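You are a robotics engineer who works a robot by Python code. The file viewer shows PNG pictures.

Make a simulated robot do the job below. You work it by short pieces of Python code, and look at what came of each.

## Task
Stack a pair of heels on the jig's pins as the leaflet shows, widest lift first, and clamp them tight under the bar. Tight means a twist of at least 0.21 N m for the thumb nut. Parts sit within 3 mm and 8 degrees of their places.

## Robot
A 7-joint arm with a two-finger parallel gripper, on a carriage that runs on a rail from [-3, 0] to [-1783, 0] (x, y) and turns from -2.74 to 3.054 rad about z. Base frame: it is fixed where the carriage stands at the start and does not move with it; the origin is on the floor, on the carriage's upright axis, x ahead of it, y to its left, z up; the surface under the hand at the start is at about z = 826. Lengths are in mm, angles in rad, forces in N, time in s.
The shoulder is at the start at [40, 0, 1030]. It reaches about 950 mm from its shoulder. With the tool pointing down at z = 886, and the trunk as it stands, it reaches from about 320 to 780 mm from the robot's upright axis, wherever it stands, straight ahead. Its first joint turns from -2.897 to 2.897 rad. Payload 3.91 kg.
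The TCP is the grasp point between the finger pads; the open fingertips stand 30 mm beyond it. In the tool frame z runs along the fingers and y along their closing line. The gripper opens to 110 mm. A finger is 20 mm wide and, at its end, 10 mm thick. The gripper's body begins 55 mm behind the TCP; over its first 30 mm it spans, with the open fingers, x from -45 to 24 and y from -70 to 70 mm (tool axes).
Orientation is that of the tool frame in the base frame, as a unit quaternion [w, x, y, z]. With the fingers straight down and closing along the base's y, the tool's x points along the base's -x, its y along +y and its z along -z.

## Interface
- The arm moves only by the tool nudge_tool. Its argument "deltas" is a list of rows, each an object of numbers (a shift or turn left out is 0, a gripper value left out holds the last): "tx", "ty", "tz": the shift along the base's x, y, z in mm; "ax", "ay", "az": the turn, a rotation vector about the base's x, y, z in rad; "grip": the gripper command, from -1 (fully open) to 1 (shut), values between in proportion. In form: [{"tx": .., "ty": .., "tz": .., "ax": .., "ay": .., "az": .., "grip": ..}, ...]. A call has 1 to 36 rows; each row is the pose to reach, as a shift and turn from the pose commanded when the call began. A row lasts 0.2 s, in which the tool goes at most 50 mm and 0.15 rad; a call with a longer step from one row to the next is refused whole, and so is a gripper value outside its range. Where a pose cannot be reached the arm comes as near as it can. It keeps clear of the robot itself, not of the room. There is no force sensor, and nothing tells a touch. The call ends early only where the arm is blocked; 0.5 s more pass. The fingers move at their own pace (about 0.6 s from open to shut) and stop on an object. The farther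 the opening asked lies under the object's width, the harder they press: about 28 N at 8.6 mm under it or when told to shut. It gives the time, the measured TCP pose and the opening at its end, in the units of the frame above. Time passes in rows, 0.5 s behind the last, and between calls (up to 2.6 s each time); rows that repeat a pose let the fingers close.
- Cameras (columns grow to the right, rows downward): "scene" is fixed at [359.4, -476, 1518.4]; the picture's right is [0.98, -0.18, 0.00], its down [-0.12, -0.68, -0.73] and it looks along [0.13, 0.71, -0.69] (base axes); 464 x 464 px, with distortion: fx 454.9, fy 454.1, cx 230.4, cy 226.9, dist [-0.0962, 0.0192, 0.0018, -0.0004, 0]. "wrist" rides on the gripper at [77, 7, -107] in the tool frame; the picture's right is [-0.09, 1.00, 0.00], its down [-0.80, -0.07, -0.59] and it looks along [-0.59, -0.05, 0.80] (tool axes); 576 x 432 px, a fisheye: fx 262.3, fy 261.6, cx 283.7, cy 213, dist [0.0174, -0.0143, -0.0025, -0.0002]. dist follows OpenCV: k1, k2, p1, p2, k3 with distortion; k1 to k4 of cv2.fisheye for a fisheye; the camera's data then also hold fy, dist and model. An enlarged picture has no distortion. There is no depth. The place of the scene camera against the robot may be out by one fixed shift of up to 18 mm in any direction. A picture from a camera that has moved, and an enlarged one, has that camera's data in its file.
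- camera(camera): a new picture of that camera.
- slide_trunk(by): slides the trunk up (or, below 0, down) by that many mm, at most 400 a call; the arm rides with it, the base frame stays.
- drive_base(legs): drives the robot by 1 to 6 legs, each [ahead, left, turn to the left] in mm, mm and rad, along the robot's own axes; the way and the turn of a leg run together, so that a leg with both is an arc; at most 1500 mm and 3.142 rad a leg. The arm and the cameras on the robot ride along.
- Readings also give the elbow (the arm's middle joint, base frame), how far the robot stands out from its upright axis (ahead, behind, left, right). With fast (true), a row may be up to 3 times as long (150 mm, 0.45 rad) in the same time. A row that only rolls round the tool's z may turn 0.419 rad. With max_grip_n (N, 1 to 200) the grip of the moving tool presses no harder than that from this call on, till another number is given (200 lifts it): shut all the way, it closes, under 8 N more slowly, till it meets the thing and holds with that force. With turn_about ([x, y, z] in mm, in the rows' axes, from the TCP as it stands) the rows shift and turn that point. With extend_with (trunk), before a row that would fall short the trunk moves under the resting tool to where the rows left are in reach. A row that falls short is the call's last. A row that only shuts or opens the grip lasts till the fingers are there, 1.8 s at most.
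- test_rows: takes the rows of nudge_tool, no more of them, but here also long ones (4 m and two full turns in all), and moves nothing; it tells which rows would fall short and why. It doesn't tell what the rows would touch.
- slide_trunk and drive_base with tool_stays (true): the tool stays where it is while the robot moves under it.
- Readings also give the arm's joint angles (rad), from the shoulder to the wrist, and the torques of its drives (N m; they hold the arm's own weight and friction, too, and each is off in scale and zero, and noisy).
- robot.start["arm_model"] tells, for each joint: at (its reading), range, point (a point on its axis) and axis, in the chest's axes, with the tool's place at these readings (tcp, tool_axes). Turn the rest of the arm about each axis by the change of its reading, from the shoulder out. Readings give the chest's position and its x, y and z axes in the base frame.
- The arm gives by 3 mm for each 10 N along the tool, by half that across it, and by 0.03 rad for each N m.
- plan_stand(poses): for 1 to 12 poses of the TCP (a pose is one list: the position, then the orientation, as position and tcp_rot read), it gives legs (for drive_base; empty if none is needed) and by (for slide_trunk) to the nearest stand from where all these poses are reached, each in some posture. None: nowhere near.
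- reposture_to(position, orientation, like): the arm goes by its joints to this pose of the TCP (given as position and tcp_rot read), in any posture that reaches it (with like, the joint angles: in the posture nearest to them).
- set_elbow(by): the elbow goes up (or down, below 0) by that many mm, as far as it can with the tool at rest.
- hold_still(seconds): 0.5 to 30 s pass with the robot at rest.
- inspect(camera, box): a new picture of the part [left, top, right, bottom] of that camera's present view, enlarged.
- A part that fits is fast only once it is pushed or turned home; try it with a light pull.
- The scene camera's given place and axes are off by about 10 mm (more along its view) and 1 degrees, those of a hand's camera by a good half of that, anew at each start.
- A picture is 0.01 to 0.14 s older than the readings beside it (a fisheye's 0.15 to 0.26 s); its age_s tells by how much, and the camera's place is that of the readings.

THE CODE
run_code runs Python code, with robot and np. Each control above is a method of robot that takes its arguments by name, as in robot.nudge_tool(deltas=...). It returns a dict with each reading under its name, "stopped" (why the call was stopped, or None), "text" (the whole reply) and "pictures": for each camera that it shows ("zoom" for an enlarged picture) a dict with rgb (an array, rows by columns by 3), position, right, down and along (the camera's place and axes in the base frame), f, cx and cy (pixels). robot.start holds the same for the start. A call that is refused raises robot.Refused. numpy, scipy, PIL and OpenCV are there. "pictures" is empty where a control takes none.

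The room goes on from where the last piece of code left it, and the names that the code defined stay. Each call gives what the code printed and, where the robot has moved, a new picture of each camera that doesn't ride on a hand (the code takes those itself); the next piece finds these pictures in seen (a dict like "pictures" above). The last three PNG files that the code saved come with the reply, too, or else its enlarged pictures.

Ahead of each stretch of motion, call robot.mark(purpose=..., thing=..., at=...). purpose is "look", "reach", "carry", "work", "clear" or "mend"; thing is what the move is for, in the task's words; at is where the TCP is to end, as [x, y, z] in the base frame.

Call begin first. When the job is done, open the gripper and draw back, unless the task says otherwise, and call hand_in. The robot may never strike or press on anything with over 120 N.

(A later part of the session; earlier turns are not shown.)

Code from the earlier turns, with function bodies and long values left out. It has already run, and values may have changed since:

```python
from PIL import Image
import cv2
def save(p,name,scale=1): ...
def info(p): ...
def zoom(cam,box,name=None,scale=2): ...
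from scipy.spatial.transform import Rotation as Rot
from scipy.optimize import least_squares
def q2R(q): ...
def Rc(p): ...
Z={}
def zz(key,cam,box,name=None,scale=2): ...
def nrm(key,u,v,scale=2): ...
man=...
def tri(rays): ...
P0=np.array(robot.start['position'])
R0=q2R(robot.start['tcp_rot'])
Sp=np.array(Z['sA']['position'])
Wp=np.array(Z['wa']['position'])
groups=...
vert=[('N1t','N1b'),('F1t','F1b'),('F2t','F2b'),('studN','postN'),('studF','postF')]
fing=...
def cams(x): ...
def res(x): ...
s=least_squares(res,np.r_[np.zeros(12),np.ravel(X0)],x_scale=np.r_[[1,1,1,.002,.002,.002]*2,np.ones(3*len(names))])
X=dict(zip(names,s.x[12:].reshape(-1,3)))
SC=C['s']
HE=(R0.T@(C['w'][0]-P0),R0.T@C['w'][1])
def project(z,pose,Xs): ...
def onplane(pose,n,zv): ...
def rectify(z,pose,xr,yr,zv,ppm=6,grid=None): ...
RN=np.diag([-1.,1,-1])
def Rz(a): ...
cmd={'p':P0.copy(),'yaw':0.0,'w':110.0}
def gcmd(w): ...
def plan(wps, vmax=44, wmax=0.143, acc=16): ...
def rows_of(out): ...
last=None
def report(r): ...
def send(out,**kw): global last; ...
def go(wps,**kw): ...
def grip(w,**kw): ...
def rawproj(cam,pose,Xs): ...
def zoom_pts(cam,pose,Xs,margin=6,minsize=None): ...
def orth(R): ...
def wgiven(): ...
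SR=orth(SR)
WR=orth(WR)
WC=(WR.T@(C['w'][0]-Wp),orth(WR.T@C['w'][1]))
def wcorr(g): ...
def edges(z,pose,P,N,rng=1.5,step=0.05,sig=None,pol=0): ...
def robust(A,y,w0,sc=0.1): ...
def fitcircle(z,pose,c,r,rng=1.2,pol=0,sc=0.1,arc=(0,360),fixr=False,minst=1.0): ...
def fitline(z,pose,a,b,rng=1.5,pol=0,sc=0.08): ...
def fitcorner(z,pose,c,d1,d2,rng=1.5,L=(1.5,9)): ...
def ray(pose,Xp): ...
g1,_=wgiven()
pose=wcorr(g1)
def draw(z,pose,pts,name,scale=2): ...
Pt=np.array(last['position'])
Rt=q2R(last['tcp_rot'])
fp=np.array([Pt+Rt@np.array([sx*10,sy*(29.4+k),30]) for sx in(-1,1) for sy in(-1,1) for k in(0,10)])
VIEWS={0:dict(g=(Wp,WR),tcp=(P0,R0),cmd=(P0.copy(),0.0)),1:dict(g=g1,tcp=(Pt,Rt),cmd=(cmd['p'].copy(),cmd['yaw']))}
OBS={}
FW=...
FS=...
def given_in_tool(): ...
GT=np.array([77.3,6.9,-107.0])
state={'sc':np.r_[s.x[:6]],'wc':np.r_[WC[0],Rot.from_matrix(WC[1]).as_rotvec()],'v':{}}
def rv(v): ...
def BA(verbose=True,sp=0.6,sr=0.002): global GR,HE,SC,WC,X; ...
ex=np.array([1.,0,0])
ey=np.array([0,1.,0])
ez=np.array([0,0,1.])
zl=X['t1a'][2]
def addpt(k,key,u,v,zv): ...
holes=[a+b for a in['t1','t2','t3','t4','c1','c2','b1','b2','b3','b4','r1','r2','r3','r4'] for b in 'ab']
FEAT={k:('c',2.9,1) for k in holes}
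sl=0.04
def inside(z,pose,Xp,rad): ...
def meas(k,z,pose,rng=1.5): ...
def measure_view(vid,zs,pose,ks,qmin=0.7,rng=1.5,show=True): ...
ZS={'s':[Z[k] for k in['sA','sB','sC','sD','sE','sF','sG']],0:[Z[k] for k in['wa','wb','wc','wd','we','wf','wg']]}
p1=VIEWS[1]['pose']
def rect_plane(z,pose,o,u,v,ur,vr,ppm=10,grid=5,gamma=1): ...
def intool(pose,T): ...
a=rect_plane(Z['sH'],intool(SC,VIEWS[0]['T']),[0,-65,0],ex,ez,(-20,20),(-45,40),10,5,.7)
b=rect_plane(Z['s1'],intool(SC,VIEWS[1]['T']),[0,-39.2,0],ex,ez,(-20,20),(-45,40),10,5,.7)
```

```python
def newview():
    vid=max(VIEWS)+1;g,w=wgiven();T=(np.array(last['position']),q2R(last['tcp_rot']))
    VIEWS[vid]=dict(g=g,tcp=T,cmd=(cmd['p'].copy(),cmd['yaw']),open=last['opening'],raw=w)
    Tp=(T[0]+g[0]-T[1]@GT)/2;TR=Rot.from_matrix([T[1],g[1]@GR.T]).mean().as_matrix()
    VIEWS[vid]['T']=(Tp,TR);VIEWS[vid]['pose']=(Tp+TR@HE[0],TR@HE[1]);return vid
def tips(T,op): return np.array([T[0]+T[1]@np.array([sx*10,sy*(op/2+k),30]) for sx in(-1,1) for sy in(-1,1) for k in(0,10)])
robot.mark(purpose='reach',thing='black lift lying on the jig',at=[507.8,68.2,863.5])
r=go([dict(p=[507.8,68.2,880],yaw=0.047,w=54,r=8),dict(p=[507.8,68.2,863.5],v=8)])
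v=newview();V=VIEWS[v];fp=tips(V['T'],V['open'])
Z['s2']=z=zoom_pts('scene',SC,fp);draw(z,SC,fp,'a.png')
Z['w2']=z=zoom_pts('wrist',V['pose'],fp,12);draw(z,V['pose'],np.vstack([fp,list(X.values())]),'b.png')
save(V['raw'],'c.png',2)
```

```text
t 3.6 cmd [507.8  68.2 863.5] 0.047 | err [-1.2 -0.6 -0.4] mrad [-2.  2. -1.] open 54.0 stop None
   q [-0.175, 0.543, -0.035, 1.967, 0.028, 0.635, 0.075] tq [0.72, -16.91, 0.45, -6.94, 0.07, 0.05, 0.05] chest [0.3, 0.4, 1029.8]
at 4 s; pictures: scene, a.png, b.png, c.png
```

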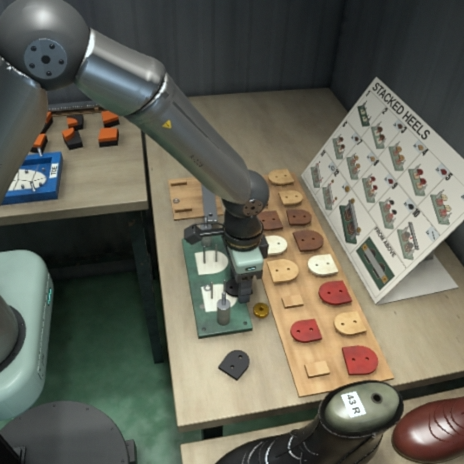

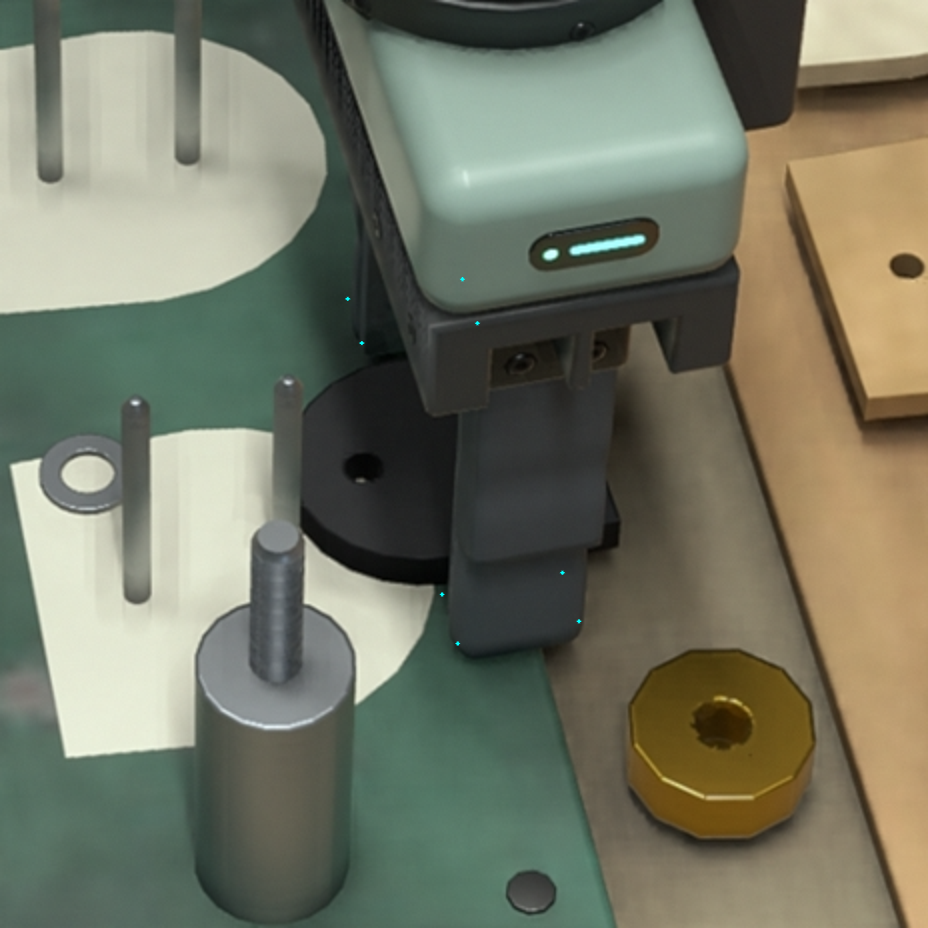

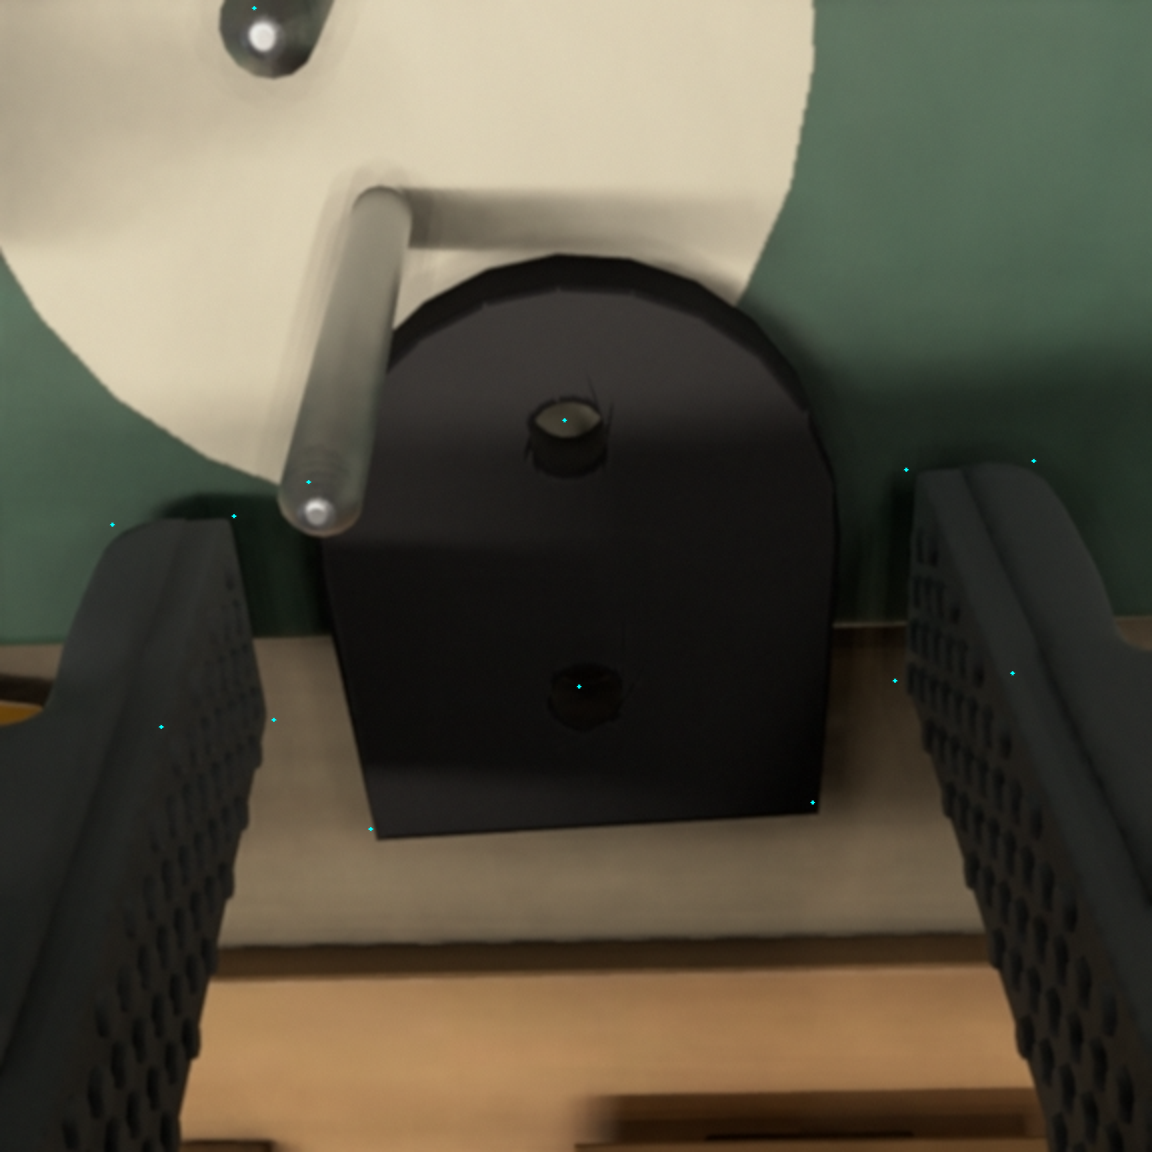

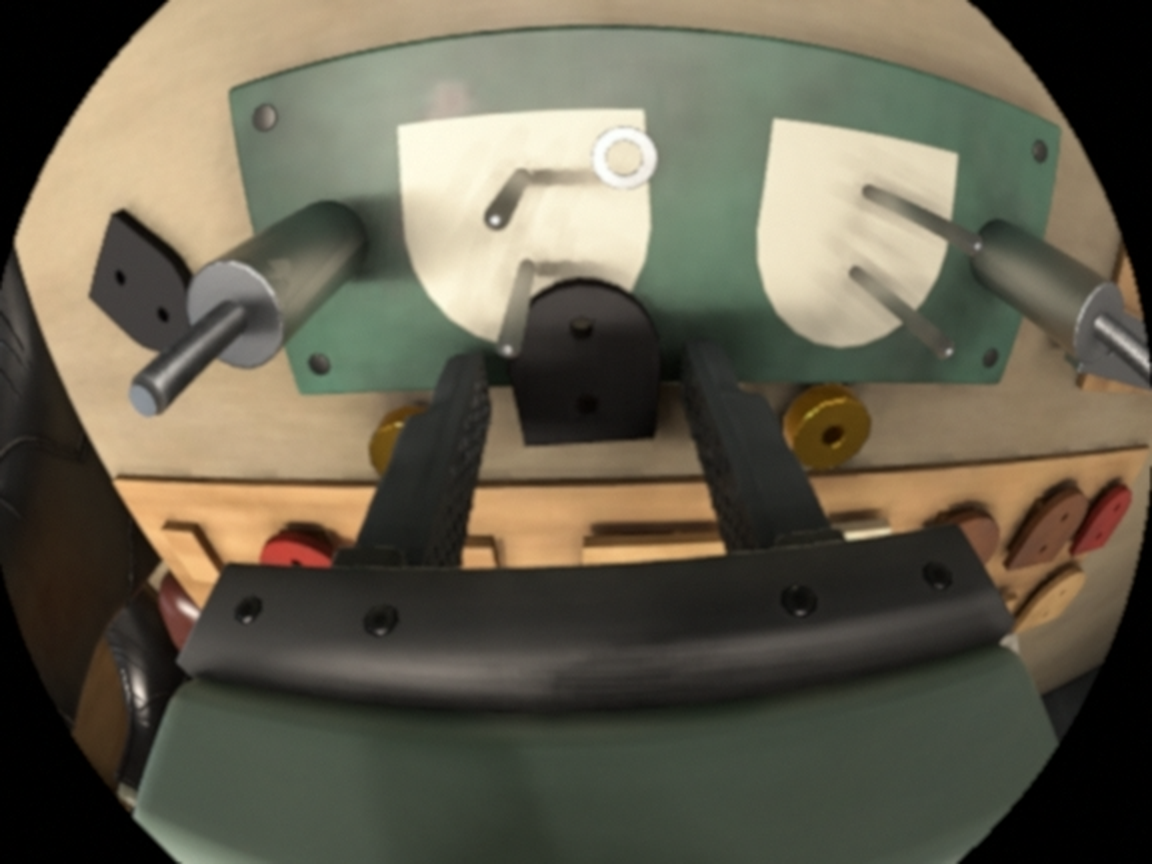

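```python
def pnp(vid,ks=None,free=True):
    V=VIEWS[vid];ok=[o for o in OBS if o[0]==vid and (ks is None or o[1] in ks)]
    if len(ok)<2: return None
    P=np.array([X[o[1]] for o in ok]);n=np.array([OBS[o][0] for o in ok]);sg=np.array([OBS[o][1] for o in ok])
    Tp=(V['tcp'][0]+V['g'][0]-V['tcp'][1]@GT)/2;TR=Rot.from_matrix([V['tcp'][1],V['g'][1]@GR.T]).mean().as_matrix()
    def f(x):
        R=rv(x[3:])@TR;cp=Tp+x[:3]+R@HE[0];p=(P-cp)@(R@HE[1]);e=(p[:,:2]/p[:,2:]-n)*(p[:,2]**2/np.linalg.norm(p,axis=1)/sg)[:,None]
        return np.r_[(e/(1+(e/2)**2)**.35).ravel(),x[:3]/0.8,x[3:]/0.002]
    s=least_squares(f,np.zeros(6),x_scale=[1,1,1,.005,.005,.005]);R=rv(s.x[3:])@TR;V['T']=(Tp+s.x[:3],R);V['pose']=(V['T'][0]+R@HE[0],R@HE[1]);state['v'][vid]=np.r_[V['T'][0]-V['tcp'][0],Rot.from_matrix(R@V['tcp'][1].T).as_rotvec()]
    V['sd']=np.sqrt(np.diag(np.linalg.inv(s.jac.T@s.jac)));V['n']=len(ok);V['rms']=np.sqrt(np.mean(s.fun[:-6]**2));return s
def visible(vid,Xp):
    V=VIEWS[vid];pose=V['pose'];p=(Xp-pose[0])@pose[1]
    if p[2]<0.45*np.linalg.norm(p): return False
    u,v=rawproj('wrist',pose,Xp)[0]
    return 12<u<564 and 10<v<268 and np.hypot(u-284,v-213)<268
def auto_view(vid,ks=None,show=False,rng=2.0):
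    V=VIEWS[vid];ks=[k for k in (ks or FEAT) if k in FEAT and visible(vid,X[k])];zs=[]
    for k in ks:
        if not any(inside(z,V['pose'],X[k],14) for z in zs):
            z=zoom_pts('wrist',V['pose'],X[k]+15*np.array([ex,ey,-ex,-ey]),4)
            if z is not None: zs.append(z)
    ZS[vid]=zs
    measure_view(vid,zs,V['pose'],ks,rng=rng,show=False);pnp(vid)
    for o in [o for o in OBS if o[0]==vid]: del OBS[o]
    measure_view(vid,zs,V['pose'],ks,rng=0.9,show=show,qmin=.75);pnp(vid)
    print('view',vid,'n',V.get('n'),'rms',round(V.get('rms',0),2),'T',V['T'][0],'T-cmd',V['T'][0]-V['cmd'][0],'mrad',Rot.from_matrix(V['T'][1]@(Rz(V['cmd'][1])@RN).T).as_rotvec()*1000,'sd',V.get('sd',np.zeros(6))[:3])
FEAT['washA']=('c',7.85,0);FEAT['washB']=('c',7.9,0)
for k in['postN','postF']: FEAT.pop(k)
for o in list(OBS):
    if o[1] in('postN','postF','sc1','sc2','sc3','sc4'): OBS[o]=(OBS[o][0],max(OBS[o][1],0.25 if o[1][0]=='s' else 0.4))
auto_view(2,show=True)
FW=[(n,np.array([np.sign(p[0])*9.5,p[1]+np.sign(p[1])*0.6,29.3]),0.4) for n,p,s_ in FW]
FW+=[(nrm('w2',230,520),np.array([9.5,-27.6,29.3]),.4),(nrm('w2',918,473),np.array([9.5,27.6,29.3]),.4)]
FSold=FS;FS=[]
BA()
def blob(key,u,v,r=8):
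    im=Z[key]['rgb'].astype(float)[...,1];u=int(u/2);v=int(v/2);sub=im[v-r:v+r+1,u-r:u+r+1];w=np.clip(sub-170,0,None);yy,xx=np.mgrid[-r:r+1,-r:r+1];w=w*(xx**2+yy**2<(r-1)**2)
    return nrm(key,u+(w*xx).sum()/w.sum(),v+(w*yy).sum()/w.sum(),1)
LED={0:blob('sH',412,30),1:blob('s1',537,169),2:blob('s2',550,254)}
def tool_tri(obs,sc=None):
    rays=[]
    for v,n in obs.items():
        ps=intool(sc or SC,VIEWS[v]['T']);rays.append((ps[0],ps[1]@np.r_[n,1]))
    return tri(rays)
print('LED',tool_tri(LED))
for v,n,pt,s_ in FSold+[(2,nrm('s2',523,651),np.array([0,-34,29.5]),1)]:
    ps=intool(SC,VIEWS[v]['T']);d=ps[1]@np.r_[n,1];y=pt[1]-(3 if pt[1]<0 else 0);print(v,ps[0]+d*(y-ps[0][1])/d[1],d/np.linalg.norm(d))
for k in ['padN_n','padF_f','N1t','F2t','washA','kAc1','kAc2','t1a','t1b']: print(k,X[k])
```

```text
2 b4a 0.04,0.05 r2.77 q1.0 | sc1(X) 0.13,-0.29 r3.73 q0.7 | sc2 -0.13,0.03 r3.93 q1.0 | sc4 -0.00,-0.11 r4.02 q1.0 | washA 0.33,0.14 r7.68 q0.8 | padN_n 0.09,-0.10 r0.00 q1.0 | padN_f 0.01,0.16 r0.00 q1.0 | padF_n -0.02,-0.02 r0.00 q1.0 | padF_f 0.04,0.16 r0.00 q1.0 | kAc1 0.03,-0.23 r0.00 q1.0 | kAc2 0.07,-0.02 r0.00 q1.0
view 2 n 10 rms 0.78 T [505.54  67.55 863.29] T-cmd [-2.26 -0.65 -0.21] mrad [-2.71 -0.18 -2.41] sd [0.07 0.06 0.1 ]
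cost 41.1 470 scene [ 6.71 -3.21  4.51] [-0.07 -1.31 -0.86] wrist [-4.73 -3.12  9.7 ] [ 0.56  0.03 -0.53] HE [ 74.47   1.9  -97.35] sd [0.29 0.24 0.45] [0.42 0.36 0.69]
big [((0, 'barc1'), np.float64(1.7)), ((1, 'postN'), np.float64(1.6)), ((2, 'washA'), np.float64(1.5)), ((1, 'F1t'), np.float64(1.4)), (('s', 'barc1'), np.float64(1.3)), (('s', 'barc2'), np.float64(1.3))] rms 0.3555201200310868
fingers [-0.46  0.02  0.43 -0.55  0.22  0.03  0.04  0.69  0.45 -0.57 -0.57  0.12 -0.19  0.17 -0.02  0.09]
0 T-cmd [-0.53  0.43  0.02] [-0.04  0.57 -0.64] T-read [-0.53  0.43  0.02] T-cam [ 0.83  0.29 -0.44]
1 T-cmd [-0.84 -0.06 -0.31] [-1.78  0.27  1.02] T-read [ 0.06 -0.26  0.59] T-cam [0.5  0.14 0.5 ]
2 T-cmd [-1.91 -0.54 -0.41] [-2.58  0.8  -1.95] T-read [-0.71  0.06 -0.01] T-cam [-0.16 -0.65 -0.66]
LED (array([  6.59, -61.97, -89.77]), [np.float64(0.2638308621690387), np.float64(0.7375809154915379), np.float64(0.47441885822137675)])
0 [ -0.42 -65.    31.68] [-0.09  0.8   0.6 ]
0 [ 9.35 55.   30.85] [-0.06  0.85  0.52]
1 [ -1.41 -39.4   35.97] [-0.19  0.61  0.77]
2 [ -2.2  -37.    35.06] [-0.19  0.58  0.79]
padN_n [434.41  23.34 827.97]
padF_f [434.53 175.86 827.93]
N1t [450.88  53.24 874.33]
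F2t [475.25 145.9  874.33]
washA [446.74  78.5  828.92]
kAc1 [527.57  88.63 834.65]
kAc2 [529.56  48.93 834.52]
t1a [589.58  92.83 835.85]
t1b [613.7   92.78 835.86]
at 4 s; pictures: 064_zoom.png
```

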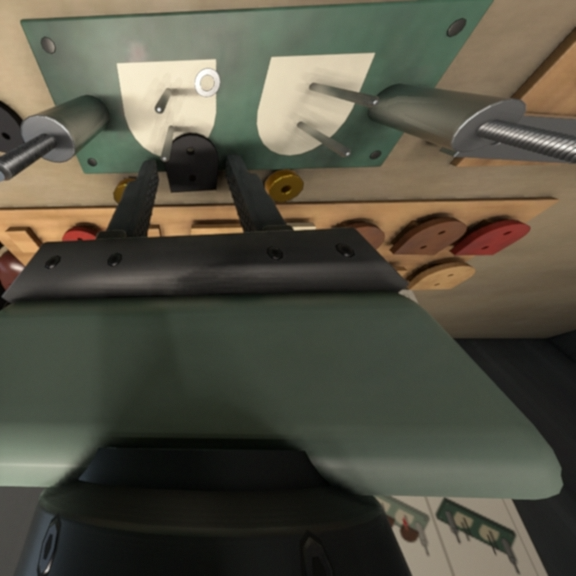

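```python
def crop(key,u,v,h=40,gamma=.5,k=8):
    im=Z[key]['rgb'];u=int(u/2);v=int(v/2);h=h//2;sub=im[max(v-h,0):v+h,u-h:u+h];sub=(255*(sub/255.)**gamma).astype('u1');out=cv2.resize(sub,None,fx=k,fy=k,interpolation=cv2.INTER_CUBIC)
    cv2.putText(out,f'{key} o=({u-h},{v-h}) k={k}',(2,12),0,.45,(0,255,255));return out
Image.fromarray(np.vstack([np.hstack([crop('sH',333,395),crop('s1',345,305),crop('s2',366,348)]),np.hstack([crop('wg',134,249),crop('w1a',520,758),crop('w2',918,473)])])).save('a.png')
```

```text
at 4 s; pictures: a.png
```

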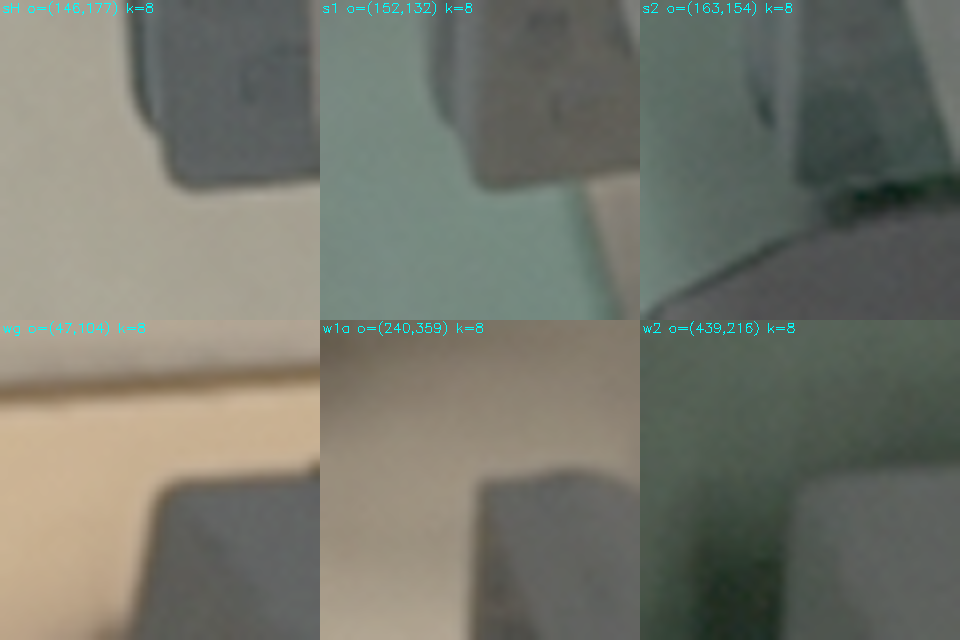

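```python
def cn(key,o,u,v,k=8): return nrm(key,o[0]+(u+.5)/k-.5,o[1]+(v+.5)/k-.5,1)
CO={0:(cn('sH',(146,177),176,189),cn('wg',(47,104),162,163)),1:(cn('s1',(152,132),157,190),cn('w1a',(240,359),158,162)),2:(cn('s2',(163,154),158,187),cn('w2',(439,216),156,153))}
for v,(a,b) in CO.items():
    V=VIEWS[v];Xp,e=tri([(SC[0],SC[1]@np.r_[a,1]),(V['pose'][0],V['pose'][1]@np.r_[b,1])]);print(v,Xp,np.round(e,2),'tool',V['T'][1].T@(Xp-V['T'][0]),V.get('open'))
```

```text
0 [ 417.67  189.24 1110.34] [0.18 0.18] tool [ 8.71 56.3  31.38] None
1 [495.87  98.88 890.85] [0.92 0.92] tool [ 8.18 30.61 33.79] None
2 [496.96  95.53 828.82] [0.3 0.3] tool [ 7.63 28.33 34.2 ] 54.0
at 4 s; pictures: none, as the robot has not moved
```

```python
# pad corner observations: (cam, view, n, sx, sy, opening)
VIEWS[0]['open']=110.;VIEWS[1]['open']=58.4
FO=[('w',0,nrm('wf',934,216),1,-1),('w',0,nrm('wf',990,402),-1,-1),('w',0,CO[0][1],1,1),('w',0,nrm('wg',102,420),-1,1),('w',1,nrm('w1a',273,776),1,-1),('w',1,CO[1][1],1,1),('w',2,nrm('w2',230,520),1,-1),('w',2,CO[2][1],1,1),('w',2,nrm('w2',266,716),-1,-1),('w',2,nrm('w2',908,678),-1,1)]+[('s',v,CO[v][0],1,1) for v in CO]
state['e']=np.array([0,0,0,9.5,0.6,29.5,6.6,-62,-89.8])
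def BA(verbose=True,sp=0.6,sr=0.002,sf=(1e-4,1e-4),so=0.03):
    global SC,WC,X,HE,GR
    GR=given_in_tool()[1]
    vn=[k for k in VIEWS if sum(o[0]==k for o in OBS)>=4];ok=[o for o in OBS if o[0]=='s' or o[0] in vn]
    pn=[k for k in X if any(o[1]==k for o in ok)];pi={k:i for i,k in enumerate(pn)};vi={k:i for i,k in enumerate(vn)};vi['s']=len(vn)
    ov=np.array([vi[o[0]] for o in ok]);op=np.array([pi[o[1]] for o in ok]);on=np.array([OBS[o][0] for o in ok]);os_=np.array([OBS[o][1] for o in ok])
    gp=np.array([VIEWS[k]['g'][0] for k in vn]);gR=np.array([VIEWS[k]['g'][1] for k in vn]);tp=np.array([VIEWS[k]['tcp'][0] for k in vn]);tR=np.array([VIEWS[k]['tcp'][1] for k in vn])
    nv=len(vn);G=[[pi[k] for k in l if k in pi] for l in groups.values()];G=[g for g in G if len(g)>1];Vt=np.array([(pi[a],pi[b]) for a,b in vert if a in pi and b in pi]);X0=np.array([X[k] for k in pn])
    def unpack(x):
        sc=(Sp+x[:3],rv(x[3:6])@SR);wc=(x[6:9],rv(x[9:12]));d=x[21:21+6*nv].reshape(-1,6)
        Tp=tp+d[:,:3];TR=Rot.from_rotvec(d[:,3:]).as_matrix()@tR
        he=(GT+GR@wc[0],GR@wc[1]);return sc,wc,d,Tp,TR,he,x[21+6*nv:].reshape(-1,3)
    def f(x,parts=False):
        sc,wc,d,Tp,TR,he,Pn=unpack(x);E=x[12:21];fw=1+E[0];fs=1+E[1]
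        cp=np.vstack([Tp+TR@he[0],sc[0]]);cR=np.concatenate([TR@he[1],sc[1][None]])
        p=np.einsum('nji,nj->ni',cR[ov],Pn[op]-cp[ov]);dist=np.linalg.norm(p,axis=1)
        e=(p[:,:2]/p[:,2:]*np.where(ov==nv,fs,fw)[:,None]-on)*(p[:,2]**2/dist/os_)[:,None];e=e/(1+(e/2.5)**2)**.25
        r=[e.ravel()]
        for g in G: r.append((Pn[g,2]-Pn[g,2].mean())/0.1)
        r.append(((Pn[Vt[:,0]]-Pn[Vt[:,1]])[:,:2]/0.1).ravel());r.append((Pn-X0).ravel()/30)
        r.append((d[:,:3]/sp).ravel());r.append((d[:,3:]/sr).ravel())
        r.append(((Tp+TR@GT-gp)/sp).ravel());r.append((Rot.from_matrix(TR@GR@gR.transpose(0,2,1)).as_rotvec()/sr).ravel())
        fr=[]
        for c,v,n,sx,sy in FO:
            pt=np.array([sx*E[3],sy*(VIEWS[v]['open']/2*(1+E[2])+E[4]),E[5]])
            if c=='w': q=he[1].T@(pt-he[0]);fr.append((q[:2]/q[2]*fw-n)*q[2]/0.25)
            else: q=sc[1].T@(Tp[vi[v]]+TR[vi[v]]@pt-sc[0]);fr.append((q[:2]/q[2]*fs-n)*q[2]/0.25)
        for v,n in LED.items(): q=sc[1].T@(Tp[vi[v]]+TR[vi[v]]@E[6:9]-sc[0]);fr.append((q[:2]/q[2]*fs-n)*q[2]/0.15)
        if parts: return np.array(fr)
        r+=fr+[x[:3]/15,x[3:6]/0.017,x[6:9]/np.array([5,5,8]),x[9:12]/0.01,(E-[0,0,0,9.7,0.5,29.7,5,-65,-90])/[sf[0],sf[1],so,.7,1,.5,20,10,20]]
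        return np.concatenate(r)
    x0=np.r_[state['sc'],state['wc'],state['e'],np.ravel([state['v'].get(k,np.zeros(6)) for k in vn]),X0.ravel()]
    s=least_squares(f,x0,x_scale=np.r_[[1,1,1,.002,.002,.002]*2,[.002,.002,.01,1,1,1,1,1,1],[1,1,1,.002,.002,.002]*nv,np.ones(3*len(pn))],max_nfev=25)
    sc,wc,d,Tp,TR,he,Pn=unpack(s.x);SC=sc;WC=wc;HE=he;state['sc']=s.x[:6];state['wc']=s.x[6:12];state['e']=s.x[12:21]
    for i,k in enumerate(vn): state['v'][k]=d[i];VIEWS[k]['T']=(Tp[i],TR[i]);VIEWS[k]['pose']=(Tp[i]+TR[i]@he[0],TR[i]@he[1])
    for k in pn: X[k]=Pn[pi[k]].copy()
    if verbose:
        sd=np.sqrt(np.diag(np.linalg.pinv(s.jac.T@s.jac)))
        print('cost',round(s.cost,1),len(s.fun),'scene',s.x[:3],s.x[3:6]*57.3,'wrist',s.x[6:9],s.x[9:12]*57.3,'HE',he[0],'sd',sd[6:9],sd[21+6*nv:][:3])
        print(' fw,fs,ko %',s.x[12:15]*100,sd[12:15]*100,'corner',s.x[15:18],'LED',s.x[18:21],'jig',X['padN_n'],'holes',np.mean([np.linalg.norm(X[h]-X[h[:2]+'b']) for h in holes[::2]]))
        e=np.linalg.norm(s.fun[:2*len(ok)].reshape(-1,2),axis=1);print(' big',[(ok[i],float(round(e[i],1))) for i in np.argsort(-e)[:6]],'rms',round(e.std(),2))
        print(' fingers',f(s.x,True).ravel())
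        for k in vn[-8:]:
            v=VIEWS[k];print(' ',k,'T-cmd',v['T'][0]-v['cmd'][0],Rot.from_matrix(v['T'][1]@(Rz(v['cmd'][1])@RN).T).as_rotvec()*1000,'T-read',state['v'][k][:3],'T-cam',v['T'][0]+v['T'][1]@GT-v['g'][0])
BA(sf=(.02,.02));BA(sf=(.02,1e-4));BA(sf=(1e-4,.02));BA()
save(Z['s2'],'a.png',1)
```

```text
cost 71.0 699 scene [ 3.56  7.26 -1.13] [-0.09 -1.34 -1.15] wrist [-4.58 -3.13  5.34] [ 0.46 -0.06 -0.3 ] HE [  77.05    2.27 -100.84] sd [0.23 0.36 0.62] [0.36 0.34 0.68]
 fw,fs,ko % [ 0.48 -1.07  2.64] [0.12 0.34 0.61] corner [ 9.94  0.65 29.74] LED [  8.06 -58.04 -89.4 ] jig [432.37  24.2  831.93] holes 24.04953252252136
 big [((1, 'F1t'), 2.0), ((1, 'postN'), 1.9), ((1, 'padF_f'), 1.8), ((2, 'washA'), 1.7), ((0, 'barc1'), 1.5), ((1, 'padN_n'), 1.3)] rms 0.4
 fingers [-1.27  0.09  0.87  0.22 -0.14 -1.63 -0.24  0.39  0.9  -1.39 -1.4  -1.33 -0.98 -0.15 -0.09 -0.26  0.41  0.28 -0.86 -1.44  0.14  0.47  3.17 -2.64  0.63 -2.3
 -0.94  0.59  1.71 -1.46 -0.78  0.86]
  0 T-cmd [-0.55  0.13  0.11] [ 0.66  1.85 -0.65] T-read [-0.55  0.13  0.11] T-cam [ 0.95 -0.09 -0.24]
  1 T-cmd [-1.03  0.06 -0.52] [-1.79 -1.65  0.8 ] T-read [-0.13 -0.14  0.38] T-cam [0.09 0.28 0.14]
  2 T-cmd [-1.66 -0.35 -0.34] [-2.86  1.25 -1.93] T-read [-0.46  0.25  0.06] T-cam [ 0.14 -0.43 -0.55]
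cost 74.9 699 scene [3.29 0.89 5.66] [-0.13 -1.28 -1.1 ] wrist [-4.35 -3.02  5.31] [ 0.49 -0.14 -0.36] HE [  76.96    2.5  -100.94] sd [0.22 0.36 0.61] [0.36 0.32 0.68]
 fw,fs,ko % [ 0.51 -0.    2.67] [0.12 0.01 0.61] corner [ 9.94  0.61 29.67] LED [  8.17 -59.14 -90.68] jig [432.31  23.9  832.07] holes 23.99172807900928
 big [((1, 'F1t'), 2.0), ((1, 'padF_f'), 2.0), ((1, 'postN'), 1.9), ((2, 'washA'), 1.7), ((0, 'barc1'), 1.6), (('s', 'barc2'), 1.4)] rms 0.41
 fingers [-1.28 -0.15  0.83  0.01 -0.06 -1.49 -0.16  0.63  0.89 -1.54 -1.48 -1.27 -0.99 -0.29 -0.17 -0.2   0.39  0.18 -0.95 -1.31  0.45  0.7   3.01 -2.87  0.66 -2.4
 -1.05  0.67  1.66 -1.65 -0.62  0.97]
  0 T-cmd [-0.38  0.61 -0.02] [-0.42  2.17 -0.79] T-read [-0.38  0.61 -0.02] T-cam [ 1.15  0.51 -0.35]
  1 T-cmd [-1.11 -0.14 -0.47] [-1.41 -1.59  1.2 ] T-read [-0.21 -0.34  0.43] T-cam [0.02 0.01 0.2 ]
  2 T-cmd [-1.77 -0.61 -0.22] [-2.41  0.95 -1.61] T-read [-0.57 -0.01  0.18] T-cam [-0.01 -0.77 -0.46]
cost 78.8 699 scene [ 3.06  5.4  -0.97] [-0.01 -1.35 -1.17] wrist [-4.58 -2.89  6.14] [ 0.54 -0.06 -0.26] HE [  76.39    2.22 -100.35] sd [0.23 0.36 0.58] [0.36 0.34 0.65]
 fw,fs,ko % [ 0.   -1.18  2.91] [0.01 0.34 0.61] corner [ 9.93  0.49 29.65] LED [  8.4  -59.69 -90.65] jig [432.25  24.13 831.32] holes 24.141967077284512
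 big [((1, 'padF_f'), 1.9), ((2, 'washA'), 1.8), ((1, 'postN'), 1.8), ((1, 'F1t'), 1.8), ((2, 'padN_n'), 1.7), ((0, 'barc1'), 1.6)] rms 0.39
 fingers [-1.52  0.22  0.69  0.41 -0.06 -1.86 -0.17  0.22  1.   -1.35 -1.7  -1.46 -0.84 -0.13 -0.42 -0.38  0.6   0.36 -1.18 -1.49  1.76  1.47  2.8  -3.42 -0.56 -3.07
 -0.29  0.32  1.71 -1.59 -1.42  1.27]
  0 T-cmd [-0.32  0.12  0.16] [ 1.1   0.76 -0.51] T-read [-0.32  0.12  0.16] T-cam [ 1.07 -0.16 -0.27]
  1 T-cmd [-1.07  0.05 -0.48] [-1.79 -1.43  0.68] T-read [-0.17 -0.15  0.42] T-cam [0.08 0.28 0.2 ]
  2 T-cmd [-1.89 -0.32 -0.37] [-2.88  2.16 -1.86] T-read [-0.69  0.28  0.03] T-cam [ 0.01 -0.4  -0.52]
cost 84.5 699 scene [ 2.7  -1.96  6.62] [-0.05 -1.28 -1.12] wrist [-4.32 -2.81  6.23] [ 0.58 -0.14 -0.32] HE [  76.24    2.46 -100.32] sd [0.22 0.36 0.58] [0.36 0.32 0.65]
 fw,fs,ko % [ 0.   -0.    2.98] [0.01 0.01 0.61] corner [ 9.92  0.43 29.67] LED [  8.54 -61.09 -92.11] jig [432.2   23.79 831.23] holes 24.09246155237025
 big [((1, 'padF_f'), 2.1), ((2, 'washA'), 1.8), ((1, 'postN'), 1.8), ((1, 'F1t'), 1.8), ((0, 'barc1'), 1.7), ((2, 'padN_n'), 1.6)] rms 0.4
 fingers [-1.56 -0.02  0.62  0.18  0.02 -1.7  -0.09  0.46  1.01 -1.5  -1.84 -1.38 -0.83 -0.28 -0.58 -0.31  0.59  0.24 -1.34 -1.35  2.2   1.78  2.56 -3.78 -0.67 -3.29
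 -0.37  0.39  1.66 -1.81 -1.29  1.42]
  0 T-cmd [-0.13  0.66  0.05] [-0.05  1.03 -0.64] T-read [-0.13  0.66  0.05] T-cam [ 1.29  0.51 -0.37]
  1 T-cmd [-1.14 -0.17 -0.45] [-1.37 -1.36  1.11] T-read [-0.24 -0.37  0.45] T-cam [ 0.02 -0.02  0.24]
  2 T-cmd [-2.01 -0.6  -0.3 ] [-2.39  1.89 -1.51] T-read [-0.81 -0.    0.1 ] T-cam [-0.14 -0.77 -0.46]
at 4 s; pictures: a.png
```

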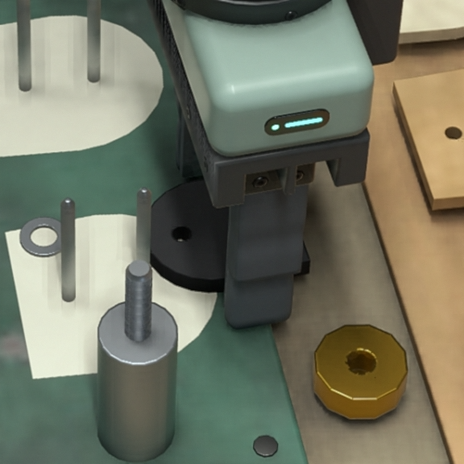

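```python
FSC={'wrist':1.0,'scene':1.0}
def project(z,pose,Xs):
    p=(np.atleast_2d(Xs)-pose[0])@pose[1];f=z['f']*FSC[z['cam']]
    return np.c_[f*p[:,0]/p[:,2]+z['cx'],f*p[:,1]/p[:,2]+z['cy']]
# from here on the focal scale is folded into the observations
def fold():
    k={'w':1+state['e'][0],'s':1+state['e'][1]}
    for o in OBS: OBS[o]=(OBS[o][0]/k['s' if o[0]=='s' else 'w'],OBS[o][1])
    for i,(c,v,n,sx,sy) in enumerate(FO): FO[i]=(c,v,n/k[c],sx,sy)
    for v in LED: LED[v]=LED[v]/k['s']
    FSC['wrist']*=k['w'];FSC['scene']*=k['s'];state['e'][:2]=0
def nrm(key,u,v,scale=2):
    z=Z[key] if isinstance(key,str) else key; u=(u+.5)/scale-.5; v=(v+.5)/scale-.5;f=z['f']*FSC[z['cam']]
    return np.array([(u-z['cx'])/f,(v-z['cy'])/f])
BA(False,sf=(.01,.005));fold();print(FSC)
def tri2(a,b,vid=0):
    ps=VIEWS[vid]['pose'];return tri([(SC[0],SC[1]@np.r_[nrm(*a),1]),(ps[0],ps[1]@np.r_[nrm(*b),1])])
ris=[tri2(('sE',)+a,('wa',)+b)[0] for a,b in[((275,753),(352,965)),((244,662),(423,960)),((416,639),(440,1056)),((450,729),(374,1059))]];print(np.array(ris))
for k in['padN_n','t1a','brd1','kB1','kAc1','kAc2','washA','nutN','N1t','N2t']: print(k,X[k])
print(VIEWS[2]['T'][0])
robot.mark(purpose='reach',thing='black lift lying on the jig',at=list(cmd['p']))
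r=grip(32)
v=newview();V=VIEWS[v];fp=tips(V['T'],V['open'])
z=zoom_pts('wrist',V['pose'],fp,22);draw(z,V['pose'],np.vstack([fp,list(X.values())]),'b.png')
```

```text
{'wrist': np.float64(1.0048772060759272), 'scene': np.float64(0.9926285307739919)}
[[580.23   8.38 832.41]
 [580.33  31.91 832.49]
 [617.58  30.87 833.06]
 [617.63   7.88 832.1 ]]
padN_n [432.34  24.11 832.04]
t1a [587.13  92.52 839.79]
brd1 [ 554.93 -165.08  824.51]
kB1 [475.89 -76.46 826.74]
kAc1 [525.35  88.6  838.64]
kAc2 [527.16  49.13 838.53]
washA [444.83  78.87 833.  ]
nutN [534.3   10.09 834.64]
N1t [448.8   53.73 878.19]
N2t [472.8   53.62 878.19]
[506.1   67.77 863.21]
t 4.2 cmd [507.8  68.2 863.5] 0.047 | err [-1.3 -0.7 -0.3] mrad [-2.  2. -1.] open 40.7 stop None
   q [-0.175, 0.541, -0.035, 1.967, 0.028, 0.635, 0.075] tq [0.04, -16.38, 0.51, -6.32, 0.02, 0.07, 0.05] chest [0.2, 0.4, 1029.8]
at 4 s; pictures: scene, b.png
```

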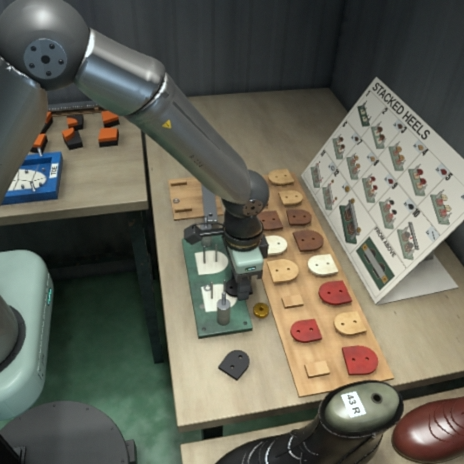

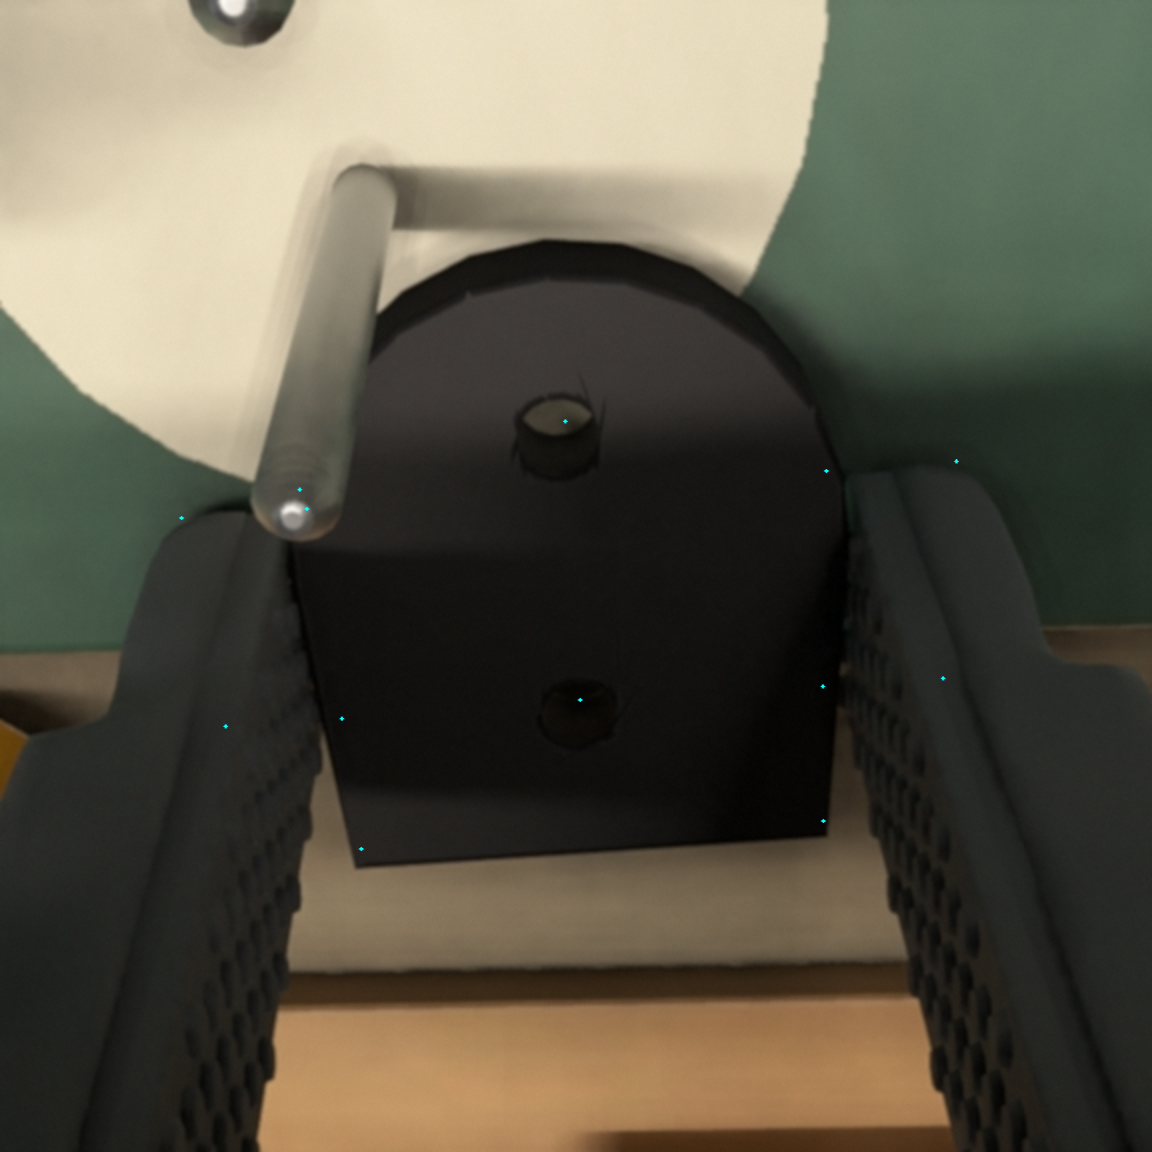

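```python
H=np.pi/2
robot.mark(purpose='carry',thing='black lift, off the pad onto its block',at=[600,17,865])
r=go([dict(p=[508.5,68.2,896],r=18,v=20),dict(p=[600,17,896],yaw=-H+0.047,r=22),dict(p=[600,17,865],v=10)])
v=newview();V=VIEWS[v];fp=tips(V['T'],V['open'])
z=zoom_pts('wrist',V['pose'],fp,22);draw(z,V['pose'],np.vstack([fp]),'b.png')
Z['s4']=z=zoom_pts('scene',SC,fp);draw(z,SC,fp,'a.png');save(V['raw'],'c.png',2)
```

```text
t 7.9 cmd [600.  17. 865.] -1.524 | err [-0.2  1.6  0.8] mrad [ 0.1 -2.8 -1.7] open 40.7 stop None
   q [-0.305, 0.742, -0.387, 1.635, 0.353, 0.833, 1.295] tq [0.6, -19.73, -1.85, -7.26, 0.1, -0.06, 0.01] chest [0.1, 0.4, 1029.8]
at 8 s; pictures: scene, b.png, a.png, c.png
```

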